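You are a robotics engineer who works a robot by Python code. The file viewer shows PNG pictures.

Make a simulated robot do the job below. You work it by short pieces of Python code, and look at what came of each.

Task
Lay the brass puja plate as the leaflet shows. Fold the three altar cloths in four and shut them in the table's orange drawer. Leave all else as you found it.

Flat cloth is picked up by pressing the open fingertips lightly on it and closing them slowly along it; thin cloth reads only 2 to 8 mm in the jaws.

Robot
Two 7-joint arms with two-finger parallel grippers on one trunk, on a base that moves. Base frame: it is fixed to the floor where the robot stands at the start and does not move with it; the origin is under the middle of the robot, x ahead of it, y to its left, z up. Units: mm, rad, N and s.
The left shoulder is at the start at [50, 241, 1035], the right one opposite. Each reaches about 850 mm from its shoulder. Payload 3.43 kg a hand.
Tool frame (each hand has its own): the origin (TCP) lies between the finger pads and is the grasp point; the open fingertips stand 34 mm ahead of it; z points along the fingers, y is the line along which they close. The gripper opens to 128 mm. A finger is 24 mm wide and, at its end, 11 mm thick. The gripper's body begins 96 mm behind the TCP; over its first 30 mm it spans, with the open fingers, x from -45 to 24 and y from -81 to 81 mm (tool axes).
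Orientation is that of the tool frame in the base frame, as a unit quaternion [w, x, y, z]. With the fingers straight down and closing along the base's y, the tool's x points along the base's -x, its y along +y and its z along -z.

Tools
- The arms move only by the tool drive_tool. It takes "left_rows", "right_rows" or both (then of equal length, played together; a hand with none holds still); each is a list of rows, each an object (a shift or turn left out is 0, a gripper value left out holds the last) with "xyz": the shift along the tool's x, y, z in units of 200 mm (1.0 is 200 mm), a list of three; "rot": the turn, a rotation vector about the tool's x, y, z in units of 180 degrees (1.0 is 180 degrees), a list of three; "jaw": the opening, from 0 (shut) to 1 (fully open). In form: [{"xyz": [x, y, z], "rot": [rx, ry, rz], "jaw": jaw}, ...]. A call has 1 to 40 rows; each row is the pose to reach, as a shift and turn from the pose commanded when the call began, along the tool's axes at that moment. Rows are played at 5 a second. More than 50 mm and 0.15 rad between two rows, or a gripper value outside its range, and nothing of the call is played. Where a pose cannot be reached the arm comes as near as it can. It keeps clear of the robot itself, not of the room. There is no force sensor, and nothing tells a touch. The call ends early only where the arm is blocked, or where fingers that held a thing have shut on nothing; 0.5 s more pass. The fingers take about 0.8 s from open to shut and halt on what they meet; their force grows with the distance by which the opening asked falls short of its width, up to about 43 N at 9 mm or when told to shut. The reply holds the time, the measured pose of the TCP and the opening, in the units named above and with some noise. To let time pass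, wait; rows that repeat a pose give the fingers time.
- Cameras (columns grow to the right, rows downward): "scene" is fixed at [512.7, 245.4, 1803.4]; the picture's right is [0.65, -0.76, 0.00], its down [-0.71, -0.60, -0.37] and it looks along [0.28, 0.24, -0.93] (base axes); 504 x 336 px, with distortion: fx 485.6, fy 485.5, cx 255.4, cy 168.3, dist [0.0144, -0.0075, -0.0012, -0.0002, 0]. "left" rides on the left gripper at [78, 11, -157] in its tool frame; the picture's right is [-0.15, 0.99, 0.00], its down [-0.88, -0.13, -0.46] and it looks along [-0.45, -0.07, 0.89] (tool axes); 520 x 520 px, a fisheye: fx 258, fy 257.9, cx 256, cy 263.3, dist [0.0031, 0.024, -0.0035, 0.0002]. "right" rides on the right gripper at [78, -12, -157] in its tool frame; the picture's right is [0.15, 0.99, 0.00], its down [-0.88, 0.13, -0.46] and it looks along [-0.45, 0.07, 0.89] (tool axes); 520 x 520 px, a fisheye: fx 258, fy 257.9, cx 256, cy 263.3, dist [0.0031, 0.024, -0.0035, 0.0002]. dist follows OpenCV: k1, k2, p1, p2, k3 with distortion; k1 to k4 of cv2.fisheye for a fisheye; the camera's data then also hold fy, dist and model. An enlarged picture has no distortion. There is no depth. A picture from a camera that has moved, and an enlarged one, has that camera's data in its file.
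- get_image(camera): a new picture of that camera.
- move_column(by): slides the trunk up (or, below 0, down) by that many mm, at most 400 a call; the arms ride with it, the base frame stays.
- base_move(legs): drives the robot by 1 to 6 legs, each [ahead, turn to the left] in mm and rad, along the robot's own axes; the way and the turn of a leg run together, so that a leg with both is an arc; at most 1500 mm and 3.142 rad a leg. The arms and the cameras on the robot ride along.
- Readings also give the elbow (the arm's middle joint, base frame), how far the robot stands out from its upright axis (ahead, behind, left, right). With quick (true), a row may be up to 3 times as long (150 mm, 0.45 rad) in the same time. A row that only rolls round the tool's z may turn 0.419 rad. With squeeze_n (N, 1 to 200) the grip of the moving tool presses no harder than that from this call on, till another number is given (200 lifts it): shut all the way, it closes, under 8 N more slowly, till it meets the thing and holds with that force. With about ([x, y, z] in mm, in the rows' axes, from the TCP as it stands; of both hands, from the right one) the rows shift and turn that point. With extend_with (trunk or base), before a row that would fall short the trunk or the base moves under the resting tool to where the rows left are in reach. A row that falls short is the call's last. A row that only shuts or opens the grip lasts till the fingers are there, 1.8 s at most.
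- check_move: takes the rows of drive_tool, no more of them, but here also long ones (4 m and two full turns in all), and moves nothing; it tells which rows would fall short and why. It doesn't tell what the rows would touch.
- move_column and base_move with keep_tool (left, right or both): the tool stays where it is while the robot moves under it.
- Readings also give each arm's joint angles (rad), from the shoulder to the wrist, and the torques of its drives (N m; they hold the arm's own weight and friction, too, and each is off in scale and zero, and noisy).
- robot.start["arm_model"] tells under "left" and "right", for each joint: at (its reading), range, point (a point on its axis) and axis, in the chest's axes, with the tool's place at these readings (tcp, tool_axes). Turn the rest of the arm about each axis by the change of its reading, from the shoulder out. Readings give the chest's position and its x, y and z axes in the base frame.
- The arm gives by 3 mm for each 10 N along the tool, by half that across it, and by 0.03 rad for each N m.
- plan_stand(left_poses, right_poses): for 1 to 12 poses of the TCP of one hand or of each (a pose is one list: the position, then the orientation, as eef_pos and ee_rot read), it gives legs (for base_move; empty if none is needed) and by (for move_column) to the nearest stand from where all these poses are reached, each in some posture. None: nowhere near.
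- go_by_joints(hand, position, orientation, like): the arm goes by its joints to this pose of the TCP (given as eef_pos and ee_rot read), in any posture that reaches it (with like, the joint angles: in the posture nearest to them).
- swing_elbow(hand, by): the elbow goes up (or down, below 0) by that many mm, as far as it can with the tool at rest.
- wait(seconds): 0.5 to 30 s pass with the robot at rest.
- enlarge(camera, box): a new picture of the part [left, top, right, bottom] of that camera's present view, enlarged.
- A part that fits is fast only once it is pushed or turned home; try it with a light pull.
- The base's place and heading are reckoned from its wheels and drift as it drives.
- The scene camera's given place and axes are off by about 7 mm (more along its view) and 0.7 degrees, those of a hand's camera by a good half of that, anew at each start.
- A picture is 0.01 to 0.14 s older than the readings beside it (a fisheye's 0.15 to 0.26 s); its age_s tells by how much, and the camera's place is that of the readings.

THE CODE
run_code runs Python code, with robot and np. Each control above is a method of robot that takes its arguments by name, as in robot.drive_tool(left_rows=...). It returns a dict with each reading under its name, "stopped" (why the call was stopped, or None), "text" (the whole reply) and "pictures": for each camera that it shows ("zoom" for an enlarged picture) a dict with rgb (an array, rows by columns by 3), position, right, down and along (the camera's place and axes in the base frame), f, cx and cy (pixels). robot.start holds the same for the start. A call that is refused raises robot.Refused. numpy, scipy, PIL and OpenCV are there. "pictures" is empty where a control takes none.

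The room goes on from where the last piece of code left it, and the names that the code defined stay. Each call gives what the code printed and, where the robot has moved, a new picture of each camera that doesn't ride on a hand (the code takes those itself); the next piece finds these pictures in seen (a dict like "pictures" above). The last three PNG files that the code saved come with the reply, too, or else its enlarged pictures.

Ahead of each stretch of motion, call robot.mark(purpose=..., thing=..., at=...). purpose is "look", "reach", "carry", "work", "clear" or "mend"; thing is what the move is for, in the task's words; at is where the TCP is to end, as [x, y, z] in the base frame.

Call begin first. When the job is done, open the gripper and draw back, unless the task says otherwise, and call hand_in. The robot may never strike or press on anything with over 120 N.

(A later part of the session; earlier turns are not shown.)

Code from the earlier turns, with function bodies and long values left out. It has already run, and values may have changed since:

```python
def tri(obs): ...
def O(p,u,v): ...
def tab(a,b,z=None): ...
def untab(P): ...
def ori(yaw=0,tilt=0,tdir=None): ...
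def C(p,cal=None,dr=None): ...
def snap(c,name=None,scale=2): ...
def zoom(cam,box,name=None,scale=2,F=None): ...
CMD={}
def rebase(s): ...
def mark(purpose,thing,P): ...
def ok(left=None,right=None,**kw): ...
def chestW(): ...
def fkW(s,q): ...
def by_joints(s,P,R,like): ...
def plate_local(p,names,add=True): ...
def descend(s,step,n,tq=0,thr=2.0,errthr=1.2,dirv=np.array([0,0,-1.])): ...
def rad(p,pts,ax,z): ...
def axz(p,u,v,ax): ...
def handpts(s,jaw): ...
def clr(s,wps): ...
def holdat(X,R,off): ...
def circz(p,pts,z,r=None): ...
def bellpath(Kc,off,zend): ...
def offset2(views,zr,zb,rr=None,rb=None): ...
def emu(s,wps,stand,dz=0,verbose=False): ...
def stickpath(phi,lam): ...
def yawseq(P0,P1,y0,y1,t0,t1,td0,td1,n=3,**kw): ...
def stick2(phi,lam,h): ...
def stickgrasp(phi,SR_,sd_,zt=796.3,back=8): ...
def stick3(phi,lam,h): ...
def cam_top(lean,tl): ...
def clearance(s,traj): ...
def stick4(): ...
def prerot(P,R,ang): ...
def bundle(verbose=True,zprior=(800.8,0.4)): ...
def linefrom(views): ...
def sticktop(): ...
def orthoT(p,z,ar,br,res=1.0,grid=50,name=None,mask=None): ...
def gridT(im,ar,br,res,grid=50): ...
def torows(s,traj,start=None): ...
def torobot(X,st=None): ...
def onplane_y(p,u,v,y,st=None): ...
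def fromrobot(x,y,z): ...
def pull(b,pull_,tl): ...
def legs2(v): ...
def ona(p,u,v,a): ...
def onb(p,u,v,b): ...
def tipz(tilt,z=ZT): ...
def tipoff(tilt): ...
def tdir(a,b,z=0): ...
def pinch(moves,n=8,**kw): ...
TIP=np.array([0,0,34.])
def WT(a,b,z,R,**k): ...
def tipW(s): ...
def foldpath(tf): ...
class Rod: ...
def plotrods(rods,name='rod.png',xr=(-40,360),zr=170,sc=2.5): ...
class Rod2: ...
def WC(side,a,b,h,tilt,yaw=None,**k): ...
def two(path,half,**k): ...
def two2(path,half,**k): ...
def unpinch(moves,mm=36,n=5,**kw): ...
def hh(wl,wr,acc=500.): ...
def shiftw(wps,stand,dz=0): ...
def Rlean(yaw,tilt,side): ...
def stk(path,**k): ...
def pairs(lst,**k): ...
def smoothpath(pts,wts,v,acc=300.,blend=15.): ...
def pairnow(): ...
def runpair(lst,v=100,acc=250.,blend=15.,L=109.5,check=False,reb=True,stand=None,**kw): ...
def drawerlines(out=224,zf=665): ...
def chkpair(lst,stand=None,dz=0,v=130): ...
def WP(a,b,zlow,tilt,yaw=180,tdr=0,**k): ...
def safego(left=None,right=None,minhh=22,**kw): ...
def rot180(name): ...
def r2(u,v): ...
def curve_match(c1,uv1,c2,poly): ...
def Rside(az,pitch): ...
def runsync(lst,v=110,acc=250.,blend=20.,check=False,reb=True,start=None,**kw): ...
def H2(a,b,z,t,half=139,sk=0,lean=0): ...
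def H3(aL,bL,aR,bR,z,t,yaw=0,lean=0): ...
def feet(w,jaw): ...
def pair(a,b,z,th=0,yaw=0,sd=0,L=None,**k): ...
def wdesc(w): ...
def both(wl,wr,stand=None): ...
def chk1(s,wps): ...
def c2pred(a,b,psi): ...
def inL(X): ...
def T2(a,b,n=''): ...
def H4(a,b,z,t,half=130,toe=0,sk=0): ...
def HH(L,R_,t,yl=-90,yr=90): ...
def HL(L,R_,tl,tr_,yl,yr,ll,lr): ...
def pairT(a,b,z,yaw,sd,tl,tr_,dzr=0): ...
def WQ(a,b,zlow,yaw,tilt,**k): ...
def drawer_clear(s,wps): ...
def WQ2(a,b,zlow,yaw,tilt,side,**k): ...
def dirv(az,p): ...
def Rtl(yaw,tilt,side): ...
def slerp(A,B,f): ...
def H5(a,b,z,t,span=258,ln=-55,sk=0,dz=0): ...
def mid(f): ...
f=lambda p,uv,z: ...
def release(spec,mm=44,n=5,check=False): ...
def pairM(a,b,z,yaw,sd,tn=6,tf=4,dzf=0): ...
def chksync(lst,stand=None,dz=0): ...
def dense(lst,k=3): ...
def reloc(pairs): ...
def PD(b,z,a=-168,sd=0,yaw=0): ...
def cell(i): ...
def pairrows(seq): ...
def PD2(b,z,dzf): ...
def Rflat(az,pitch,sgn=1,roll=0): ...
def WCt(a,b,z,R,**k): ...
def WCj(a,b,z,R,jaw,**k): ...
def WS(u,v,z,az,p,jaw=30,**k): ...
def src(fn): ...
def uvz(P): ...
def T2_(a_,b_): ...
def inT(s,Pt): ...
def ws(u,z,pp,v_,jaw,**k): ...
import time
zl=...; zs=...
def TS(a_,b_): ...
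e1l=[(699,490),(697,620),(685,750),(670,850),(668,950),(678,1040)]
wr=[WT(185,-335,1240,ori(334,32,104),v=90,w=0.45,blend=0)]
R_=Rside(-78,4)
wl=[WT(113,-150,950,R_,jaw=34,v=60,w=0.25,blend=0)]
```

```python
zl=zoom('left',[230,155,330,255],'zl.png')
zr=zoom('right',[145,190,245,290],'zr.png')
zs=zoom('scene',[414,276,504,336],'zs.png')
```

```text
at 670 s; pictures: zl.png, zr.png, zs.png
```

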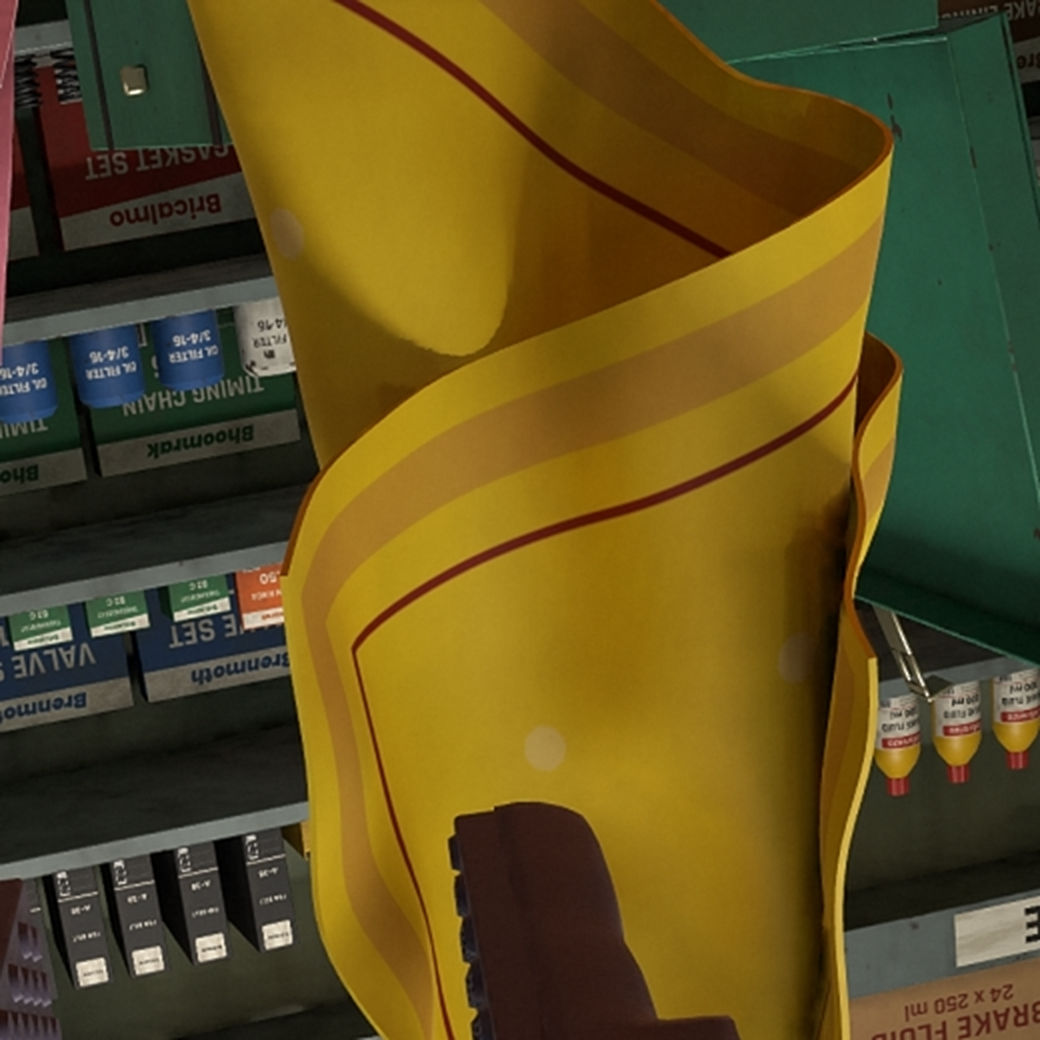

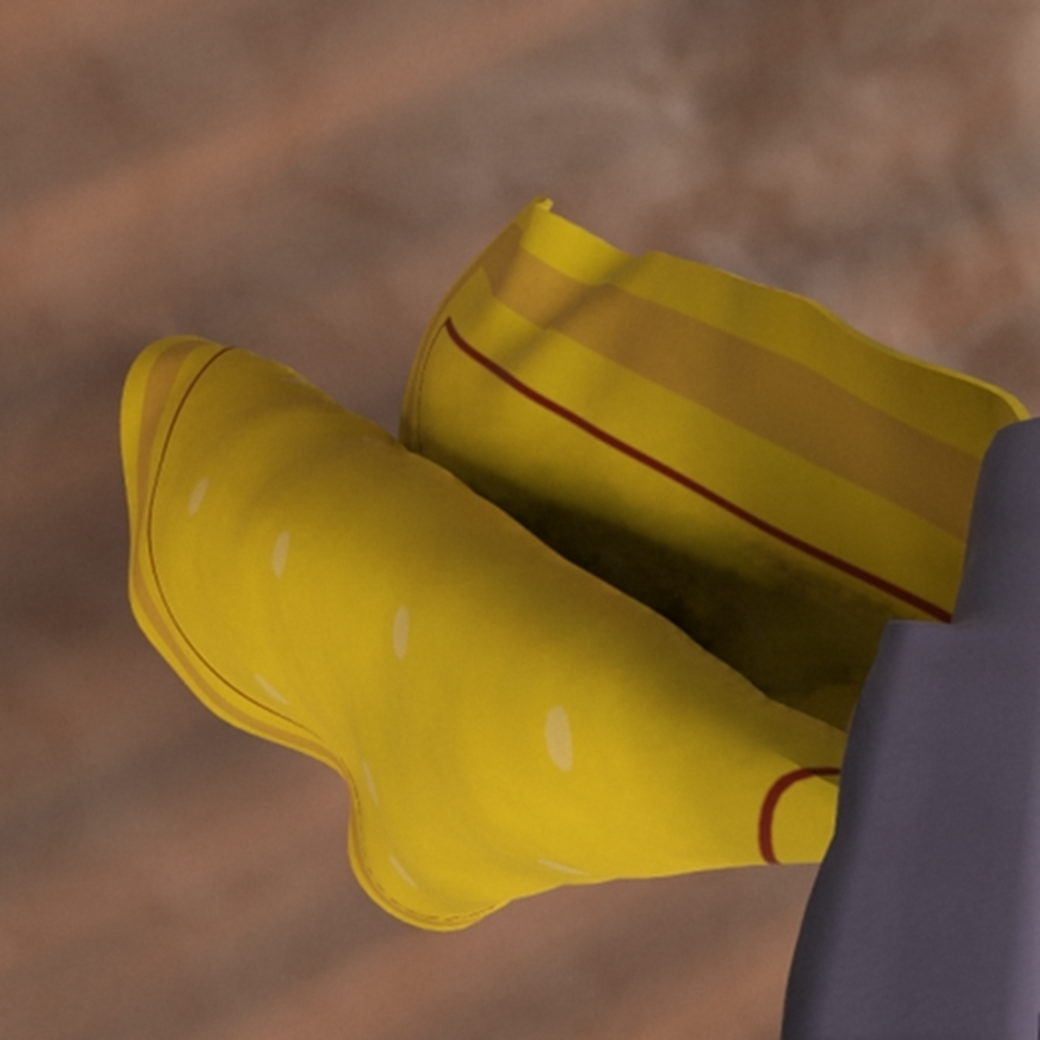

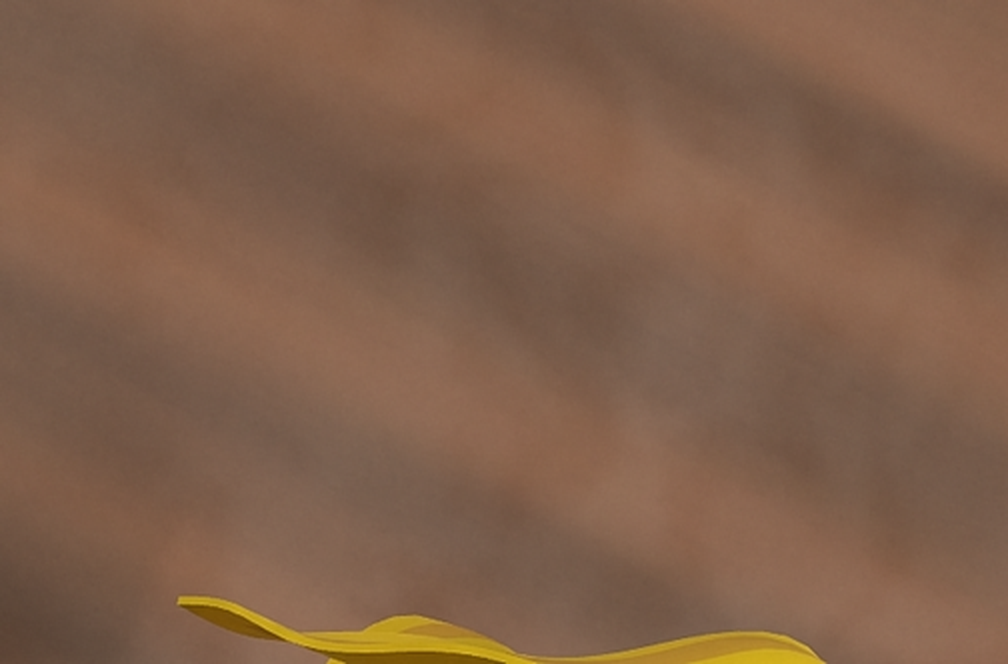

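```python
print('corner',T2_((285,575),(543,198)),'red',T2_((354,650),(448,321)))
e1l=[(285,575),(290,680),(306,790),(312,880),(327,955),(380,1040)]
for uv in [(552,207),(600,235),(650,252),(720,272),(800,297)]: print('e1',curve_match(C(zr),uv,C(zl),e1l))
bl=[(285,575),(295,530),(315,480),(370,425),(440,378),(520,340)]
for uv in [(510,225),(470,265),(435,315),(410,370),(400,420)]: print('bottom',curve_match(C(zr),uv,C(zl),bl))
print('e2 corner',TS((872,658),(180,600)))
```

```text
corner (array([ 147.4, -297.3,  945.6]), 0.5) red (array([ 161.5, -327.3,  964.8]), 0.1)
e1 (array([ 148.1, -312.1, 1010. ]), 0.1, array([334., 966.]))
e1 (array([ 153.9, -310. , 1023.3]), 0.7, array([ 380., 1040.]))
e1 (array([ 156.2, -303.7, 1021.5]), 4.1, array([ 380., 1040.]))
e1 (array([ 159.1, -294.5, 1019.1]), 8.8, array([ 380., 1040.]))
e1 (array([ 162.8, -284.1, 1016.9]), 14.5, array([ 380., 1040.]))
bottom (array([ 150.5, -304.2,  941.1]), 0.0, array([295., 532.]))
bottom (array([ 154.8, -314. ,  938.6]), 0.0, array([307., 501.]))
bottom (array([ 161.2, -323.6,  935.5]), 0.1, array([331., 464.]))
bottom (array([ 169.3, -331.8,  932.3]), 0.0, array([368., 427.]))
bottom (array([ 177.6, -337.3,  930. ]), 0.1, array([408., 400.]))
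e2 corner (array([ 226.1, -274. ,  968.6]), 2.1)
at 670 s; pictures: none, as the robot has not moved
```

```python
Cn=np.array([147.4,-297.3,945.6]); R_=Rside(-66,14)
zt=untab(tab(0,0,0)+R_[:,2])-untab(tab(0,0,0)); xt=untab(tab(0,0,0)+R_[:,0])-untab(tab(0,0,0)); print(zt,xt)
G=Cn+23*zt-8.5*xt
wl=[WT(*(G-60*zt),R_,jaw=28,v=130,blend=25),WT(*G,R_,v=55,blend=0)]
print(G,chk1('left',wl))
mark('reach','yellow altar cloth',wl[-1]['P'])
safego(left=wl)
zl=zoom('left',[205,190,305,290],'zl.png')
zr=zoom('right',[145,190,245,290],'zr.png')
```

```text
[ 0.39465483 -0.88640925 -0.2419219 ] [-0.0983985   0.22100665 -0.97029573]
[ 157.31344826 -319.56596934  948.28331007] ok
11 rows; every row is in reach
t 672.9 11 rows
left tab [ 143.6 -289.3  956.7] err [ 0.4 -0.1 -0.2] rot err 0.004 open 28.8 q [1.28, 0.64, -1.75, 1.79, -0.86, -0.09, 2.13] elb [ -51.  179. 1104.]
at 673 s; pictures: scene, zl.png, zr.png
```

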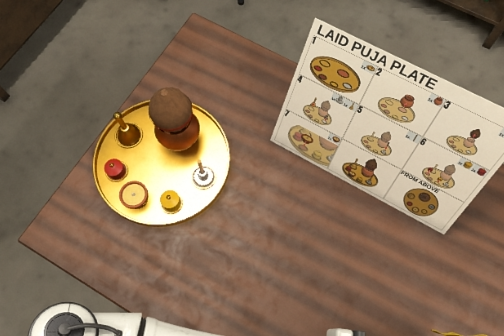

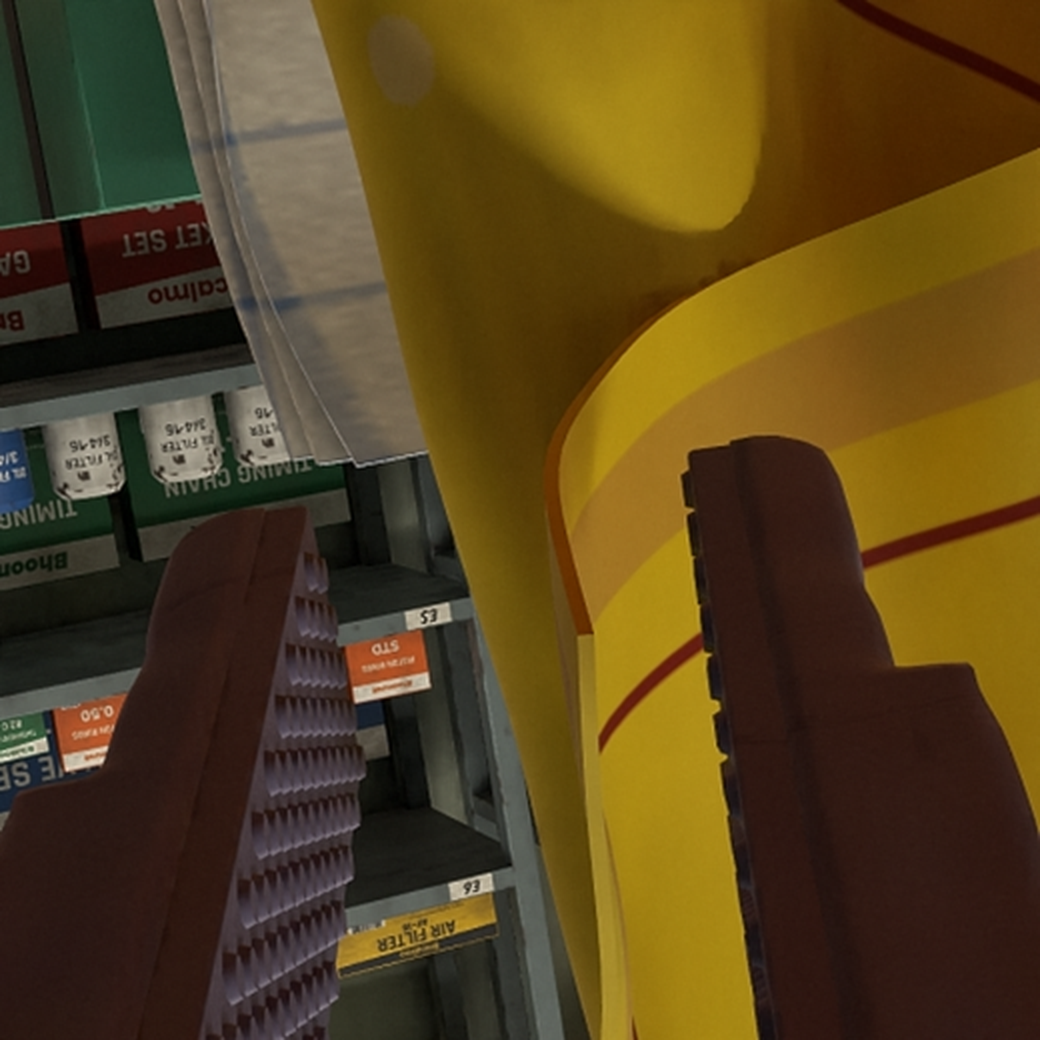

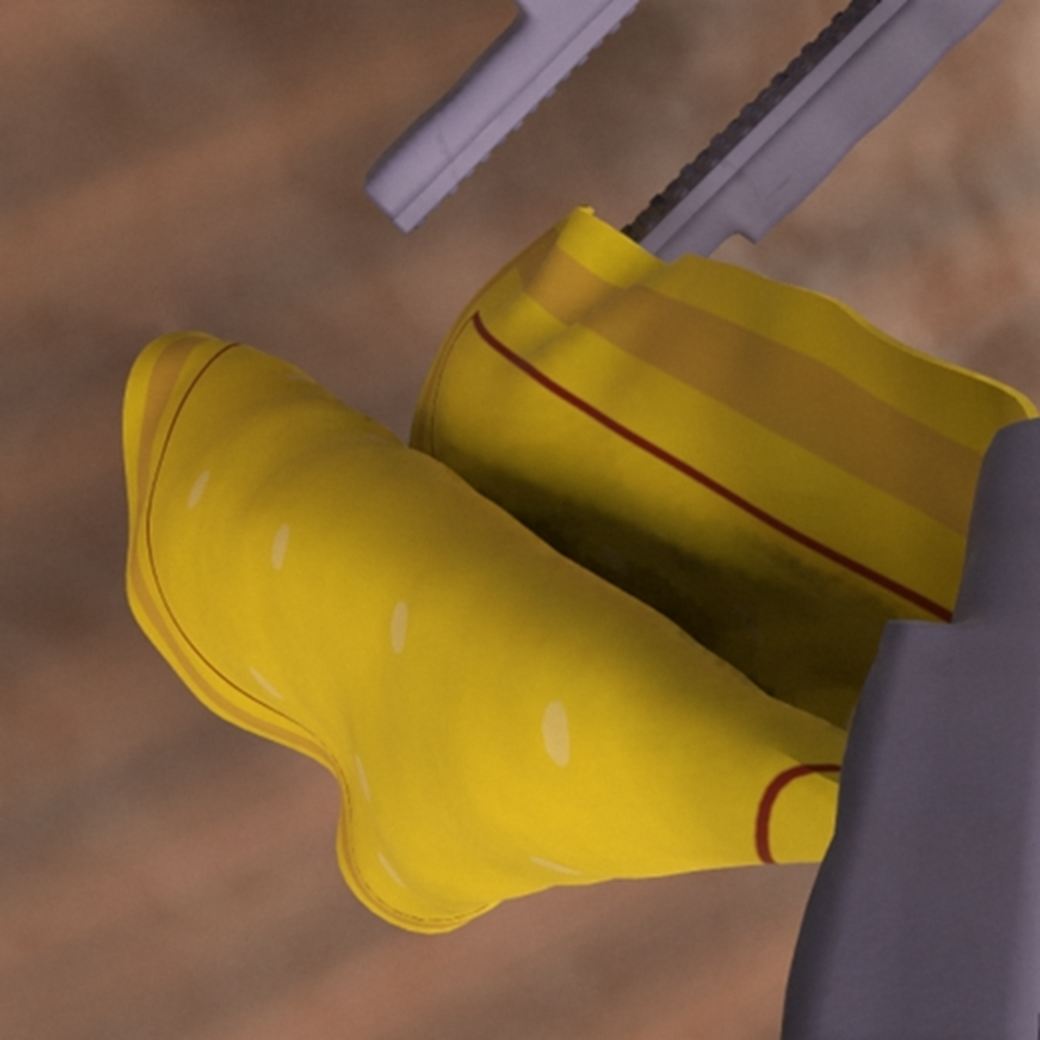

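```python
X,e=T2_((585,635),(586,207)); print(X,e,inT('left',X)); t_=inT('left',X)
if 5<t_[2]<20 and 2<t_[0]<13:
    rebase('left'); d=CMD['left'][1]@np.array([0,2.5,0])
    mark('reach','yellow altar cloth',CMD['left'][0]+d)
    pinch({'left':d},n=4)
zl=zoom('left',[205,190,305,290],'zl.png')
zr=zoom('right',[145,190,245,290],'zr.png')
```

```text
[ 151.6 -290.5  946.5] 0.7 [8.9 6.8 6.7]
t 674.3 5 rows
left tab [ 145.5 -288.3  956.7] err [0.3 0.1 0. ] rot err 0.0 open 1.9 q [1.27, 0.64, -1.74, 1.78, -0.86, -0.08, 2.13] elb [ -51.  180. 1103.]
at 674 s; pictures: scene, zl.png, zr.png
```

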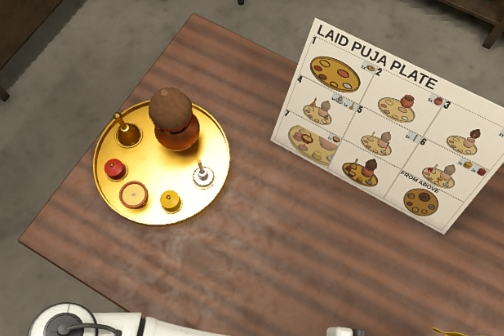

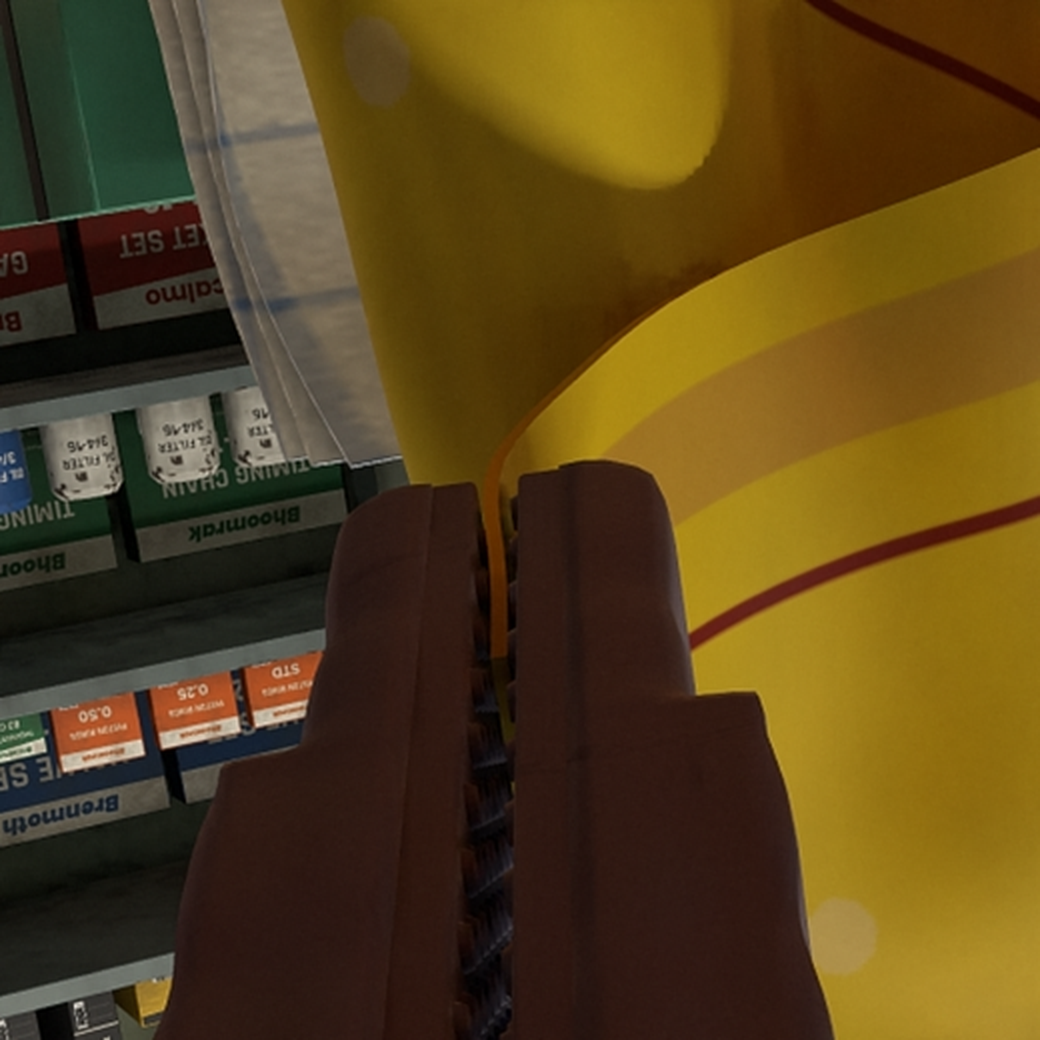

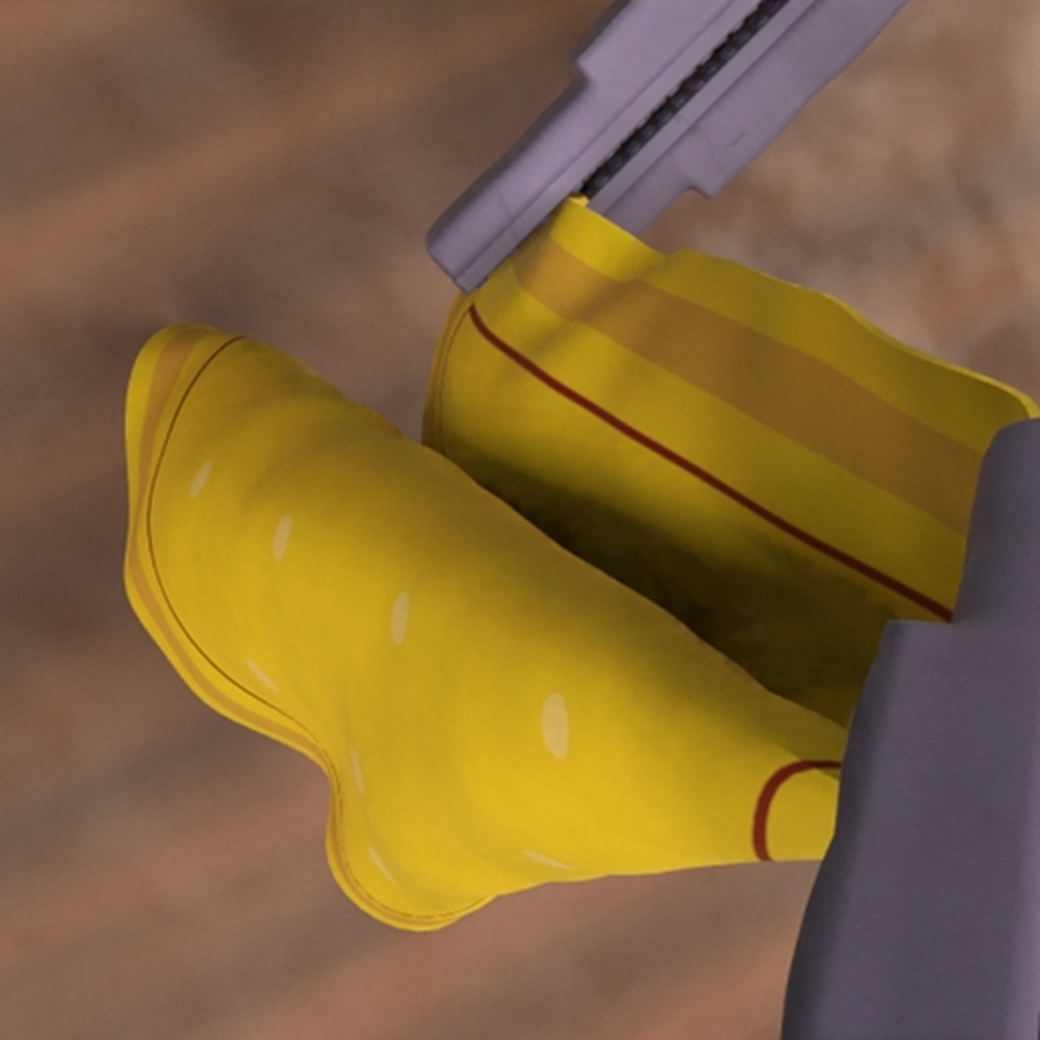

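```python
rebase('left'); rebase('right')
L0=tipW('left'); R0_=tipW('right'); print(L0,R0_,np.linalg.norm(L0-R0_))
BL=-117
end=H5(290,BL,1125,20,span=278,dz=10)
def mid(f_):
    c=(1-f_)*(L0+R0_)/2+f_*(np.array(end[0])+np.array(end[2]))/2+np.array([0,0,28*np.sin(np.pi*f_)])
    d0=(R0_-L0)/np.linalg.norm(R0_-L0); d1=np.array(end[2])-np.array(end[0]); d1=d1/np.linalg.norm(d1); ang=np.arccos(d0@d1)
    d=(np.sin((1-f_)*ang)*d0+np.sin(f_*ang)*d1)/np.sin(ang); sp=272 if f_<0.9 else 278
    return (tuple(c-d*sp/2),slerp(CMD['left'][1],end[1],f_),tuple(c+d*sp/2),slerp(CMD['right'][1],end[3],min(1,f_*1.25)))
spread=[mid(f_) for f_ in(0.2,0.4,0.6,0.8)]+[end]
for s_ in spread: print(np.round(s_[0]),np.round(s_[2]))
print(runsync(spread,v=130,check=True))
SP=284
lay=[H5(280,BL,1082,22,SP,dz=10),H5(215,BL,1060,25,SP,dz=10),H5(128,BL,1050,25,SP,dz=10),H5(90,BL,1000,20,SP,dz=10),H5(45,BL,930,8,SP,-52,dz=10),H5(100,BL,890,-3,SP,-48,dz=10),H5(160,BL,835,-5,SP,-44,dz=8),H5(185,BL,807,-7,SP,-44,dz=8)]
print(chksync(dense([spread[0]]+spread[1:]+lay,2)))
```

```text
[ 159.03263243 -318.40893919  948.58262395] [ 185.15774368 -334.81100802 1239.83327656] 292.87965437239495
[ 184. -266.  991.] [ 207. -359. 1245.]
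[ 210. -216. 1027.] [ 229. -380. 1243.]
[ 236. -174. 1063.] [ 250. -394. 1222.]
[ 263. -142. 1095.] [ 270. -399. 1183.]
[ 290 -117 1125] [ 290 -395 1135]
span 269..291 hands 239 {'left': {}, 'right': {}}
19 rows; every row is in reach
True
every row is in reach
at 674 s; pictures: scene
```

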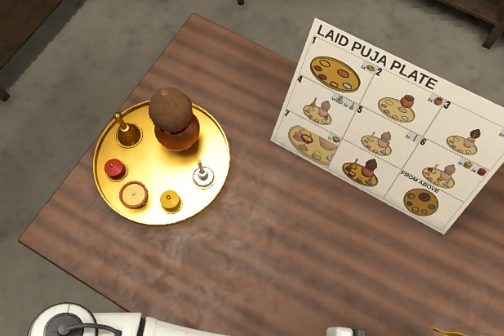

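```python
mark('work','yellow altar cloth',holdat(tab(*end[0]),end[1],TIP))
runsync(spread,v=120)
time.sleep(3.5)
pl=snap('left','l.png'); pr=snap('right','r.png'); ps=snap('scene','s.png')
```

```text
span 269..291 hands 239 {'left': {}, 'right': {}}
20 rows; every row is in reach
t 679.0 20 rows
left tab [ 279.9 -116.9 1155.7] err [-1.5 -0.3  1.2] rot err 0.0079 open 1.9 q [2.19, 0.13, -2.19, 0.91, -0.98, 1.32, 2.18] elb [ -42.   35. 1354.]
right tab [ 283.4 -423.6 1153.3] err [-0.2  0.8  0. ] rot err 0.0076 open 1.9 q [1.66, 0.62, -1.34, 0.76, -0.81, 1.42, -1.58] elb [ -45. -636. 1211.]
at 681 s; pictures: scene, l.png, r.png, s.png
```

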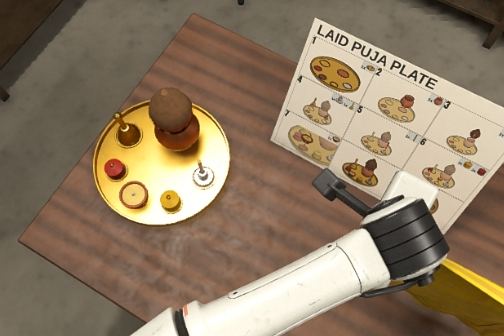

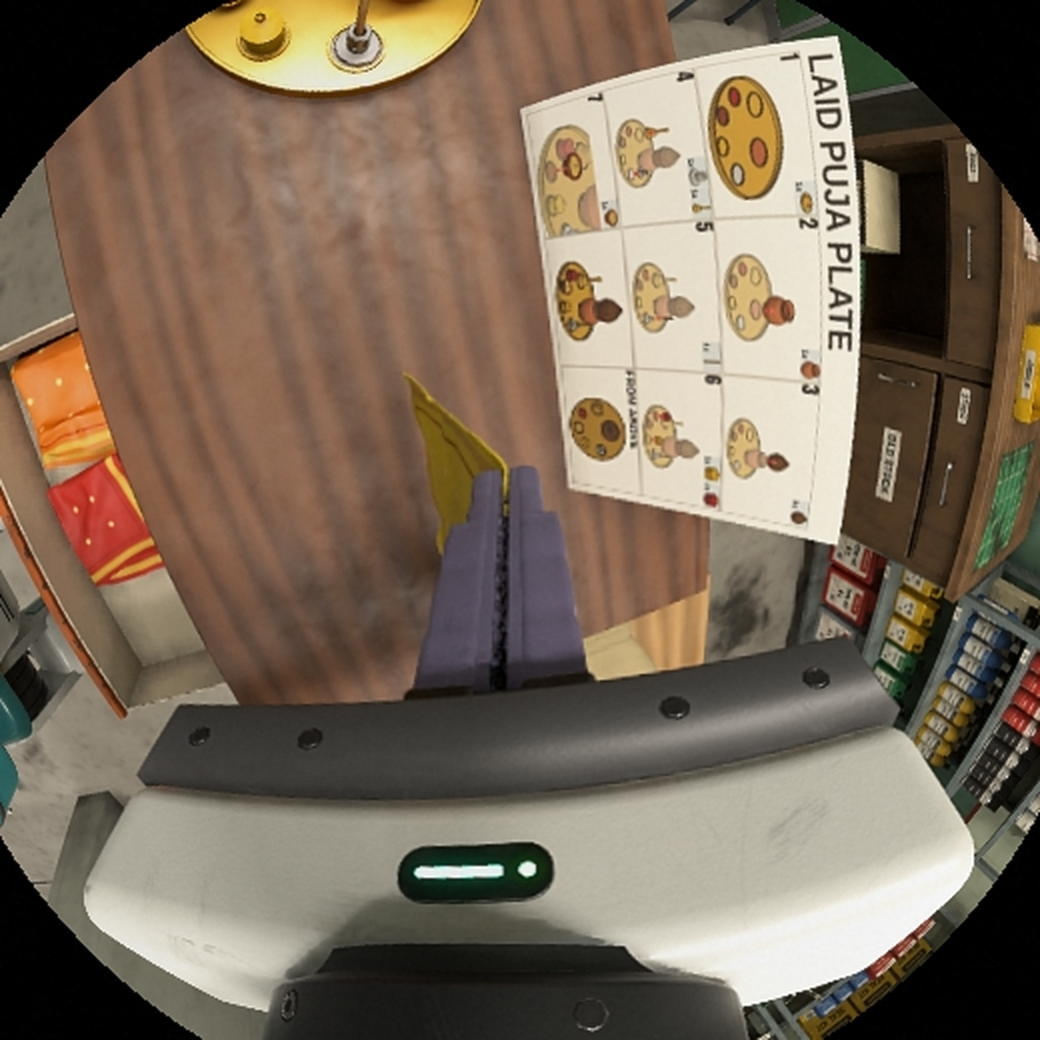

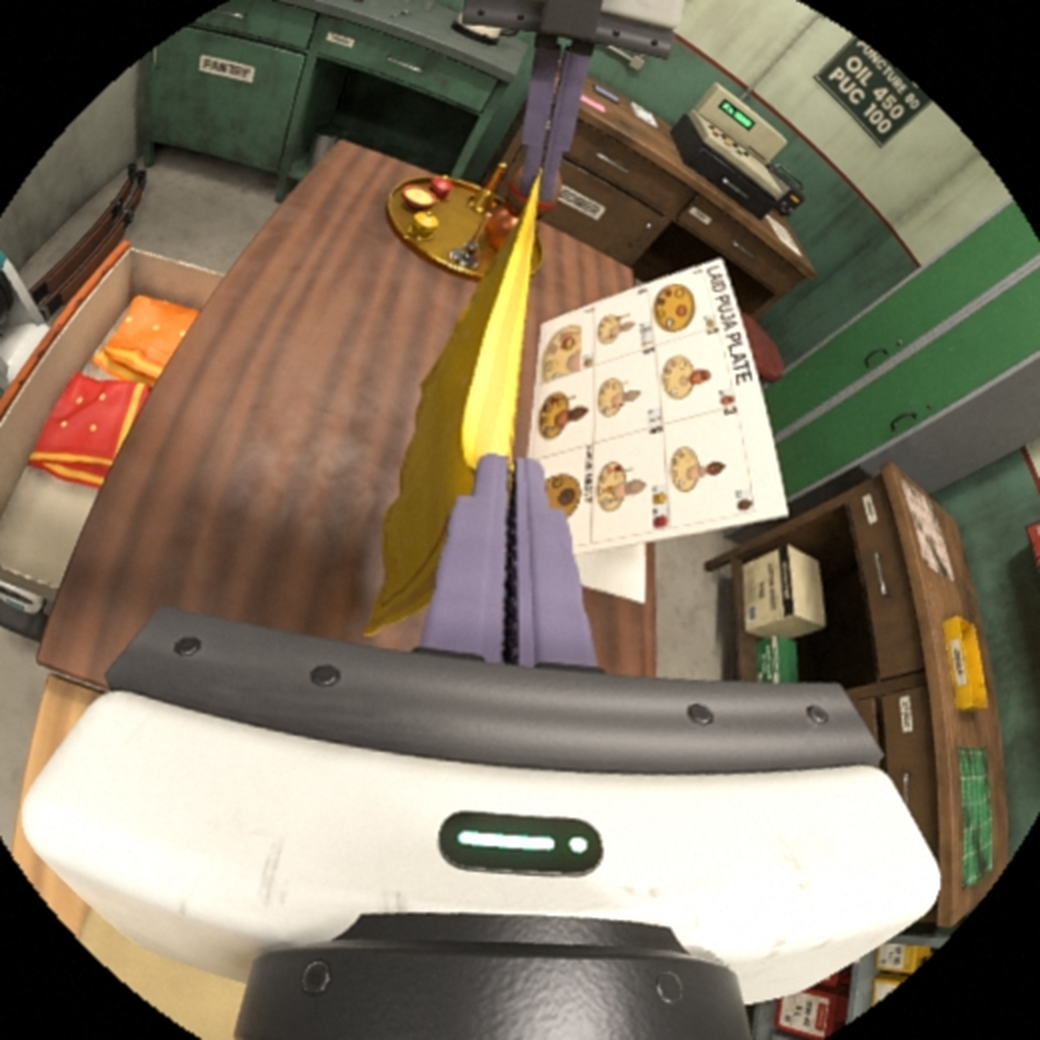

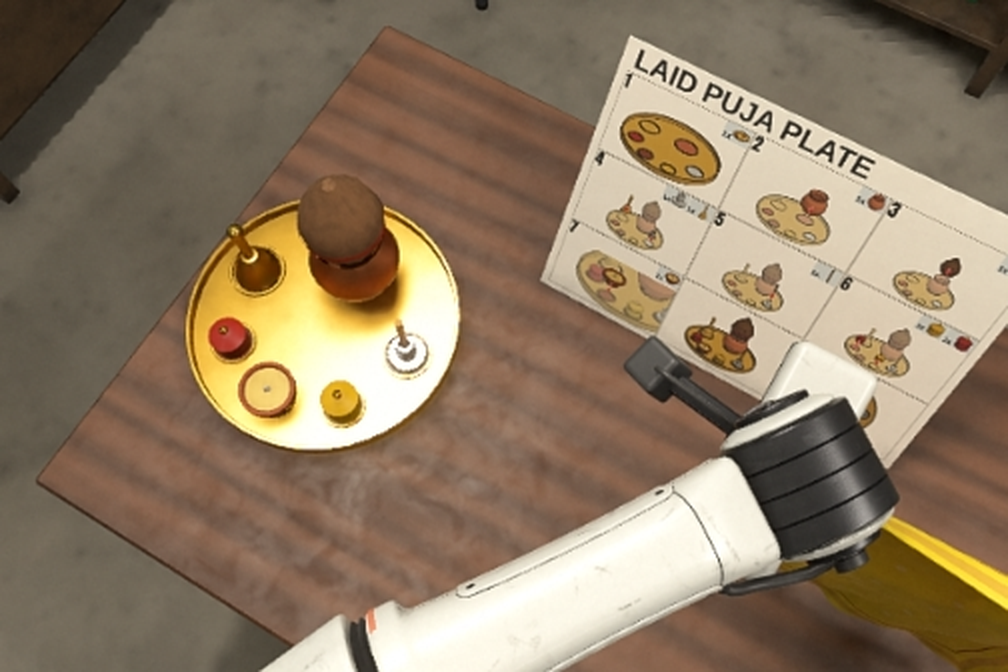

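```python
zs=zoom('scene',[390,245,504,336],'zs.png'); zr=zoom('right',[120,70,380,330],'zr.png'); zl=zoom('left',[180,175,290,285],'zl.png')
```

```text
at 681 s; pictures: zs.png, zr.png, zl.png
```

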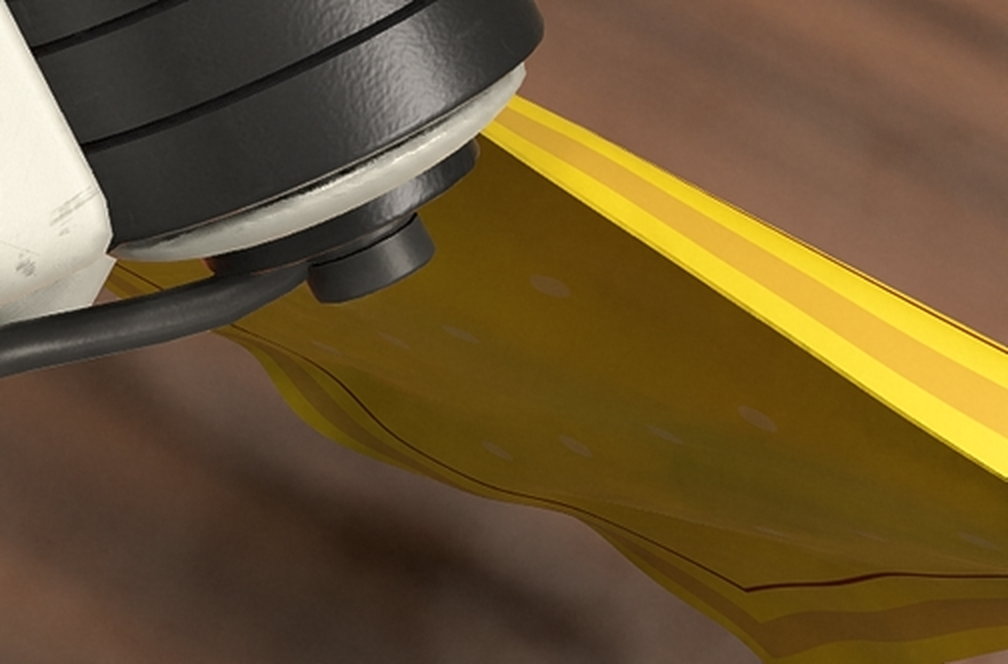

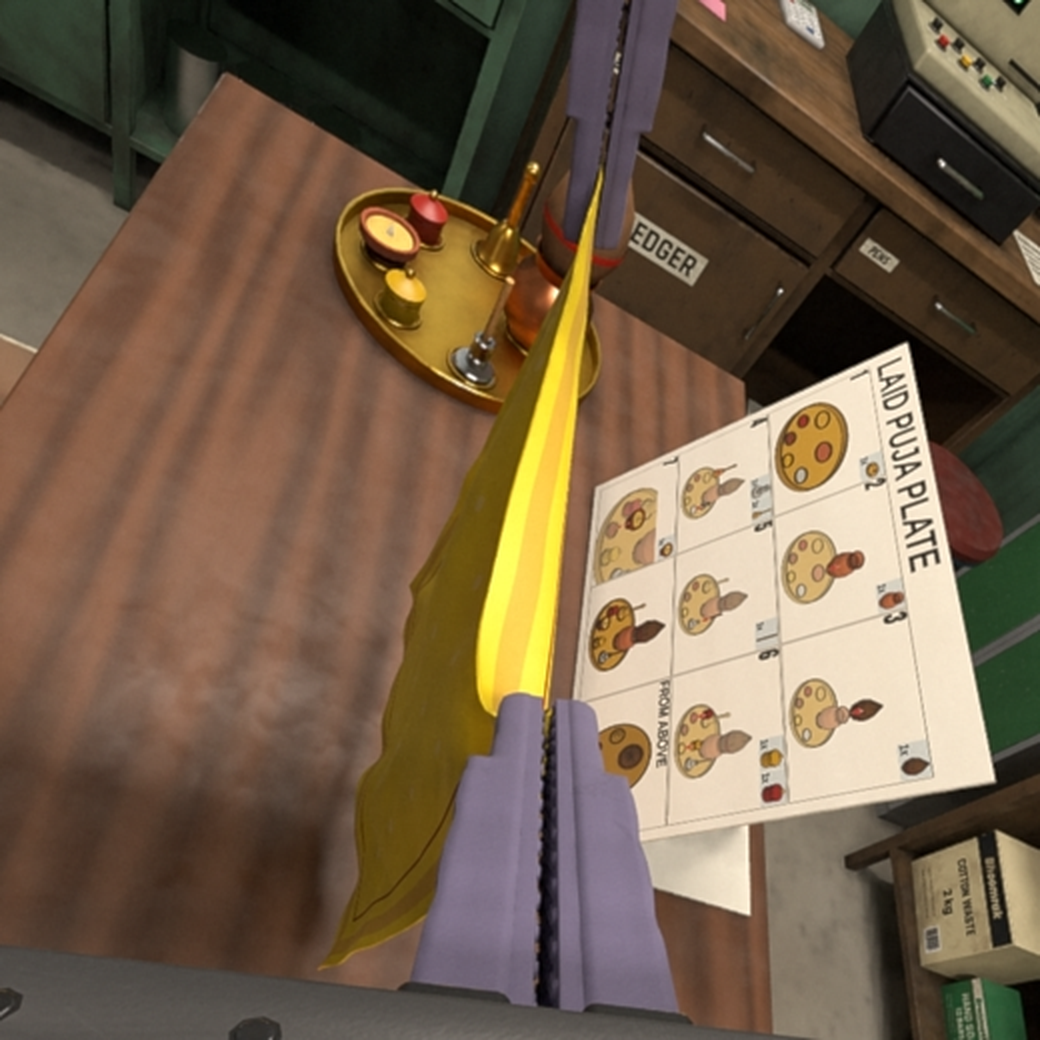

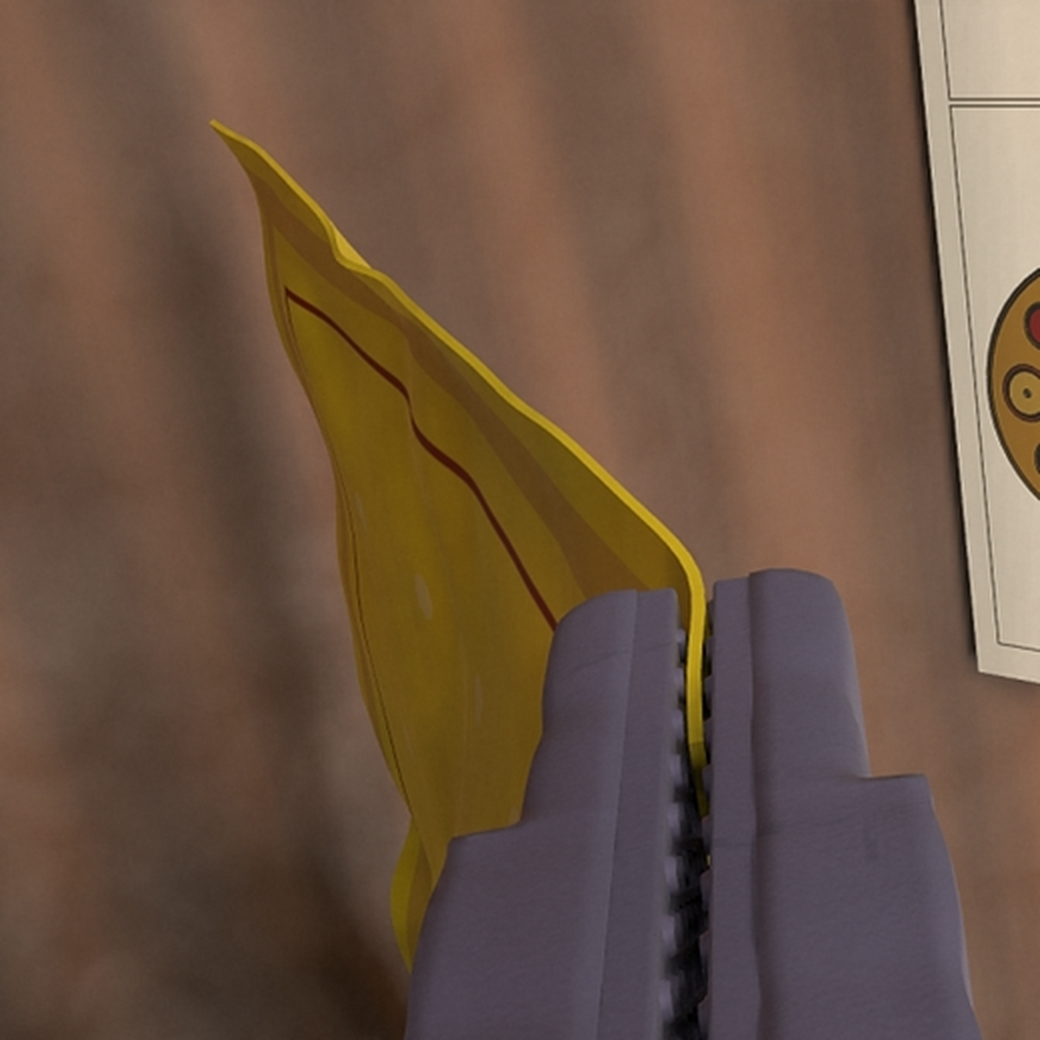

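```python
def TRS(a_,b_):
    X,e=tri([O(C(zr),*a_),O(C(zs),*b_)]); return untab(X).round(1),e[0]
print('LL',T2_((213,122),(412,587)))
print('LR red',TRS((356,921),(747,590)))
lowS=[(105,303),(215,333),(262,365),(290,408),(330,440),(410,472),(500,500),(570,516),(640,572),(720,628),(770,664)]
for uv in [(407,630),(398,675),(385,710),(378,758),(360,780),(355,820),(357,870),(340,930)]: print(uv,curve_match(C(zr),uv,C(zs),lowS))
topS=[(482,135),(600,212),(750,312),(900,412),(1008,482)]
for uv in [(555,330),(535,390),(520,440),(505,510)]: print('top',uv,curve_match(C(zr),uv,C(zs),topS))
for z in(830,840,850): print(f(zr,(319,968),z))
print(tipW('left'),tipW('right'))
```

```text
LL (array([291.8, -98.5, 836.3]), 1.5)
LR red (array([ 301.3, -375.2,  862.3]), 0.9)
(407, 630) (array([ 277.5, -217.7,  933. ]), 3.4, array([210., 332.]))
(398, 675) (array([ 285.3, -225.7,  898. ]), 2.0, array([215., 333.]))
(385, 710) (array([ 292.2, -220.6,  846.9]), 0.0, array([155., 317.]))
(378, 758) (array([ 306.2, -219.4,  776.1]), 0.0, array([105., 303.]))
(360, 780) (array([ 273.5, -324.3,  937.9]), 0.1, array([634., 567.]))
(355, 820) (array([ 279.1, -336.3,  913.7]), 0.0, array([650., 579.]))
(357, 870) (array([ 317.4, -293.9,  726.3]), 0.0, array([308., 423.]))
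(340, 930) (array([ 296.1, -376.3,  840.5]), 0.0, array([707., 619.]))
top (555, 330) (array([ 272.3, -245.7, 1150. ]), 0.0, array([688., 270.]))
top (535, 390) (array([ 267.9, -283.4, 1151.6]), 0.0, array([881., 400.]))
top (520, 440) (array([ 266.1, -307.3, 1150.6]), 0.1, array([1004.,  479.]))
top (505, 510) (array([ 271.4, -315.7, 1131.6]), 0.9, array([1008.,  482.]))
[ 290.6 -398.6  830. ]
[ 289.1 -401.   840. ]
[ 287.6 -403.3  850. ]
[ 291.30990256 -116.92366147 1123.67026223] [ 290.12014572 -395.94027493 1134.78251481]
at 681 s; pictures: none, as the robot has not moved
```

```python
SP=284; DZ=12
drag=[H5(288,BL,1092,21,SP,dz=DZ),H5(220,BL,1064,25,SP,dz=DZ),H5(128,BL,1051,25,SP,dz=DZ)]
mark('work','yellow altar cloth',holdat(tab(*drag[-1][0]),drag[-1][1],TIP))
runsync(drag,v=100)
pl=snap('left'); pr=snap('right'); ps=snap('scene'); zl=zoom('left',[170,150,310,290],'zl.png',F=pl); zr=zoom('right',[130,70,390,330],'zr.png',F=pr); zs=zoom('scene',[330,240,504,336],'zs.png',F=ps)
```

```text
span 280..284 hands 252 {'left': {}, 'right': {}}
13 rows; every row is in reach
t 684.4 13 rows
left tab [ 113.7 -117.8 1082. ] err [-0.2  0.8 -0.2] rot err 0.0064 open 1.9 q [2.49, 0.41, -2.25, 1.97, -1.3, 1.0, 2.91] elb [-113.  122. 1405.]
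right tab [ 119.8 -430.1 1080.8] err [-0.3  1.2 -0.1] rot err 0.0046 open 1.9 q [1.39, 1.26, -1.28, 1.8, -0.82, 0.99, -1.48] elb [-195. -759. 1167.]
at 685 s; pictures: scene, zl.png, zr.png, zs.png
```

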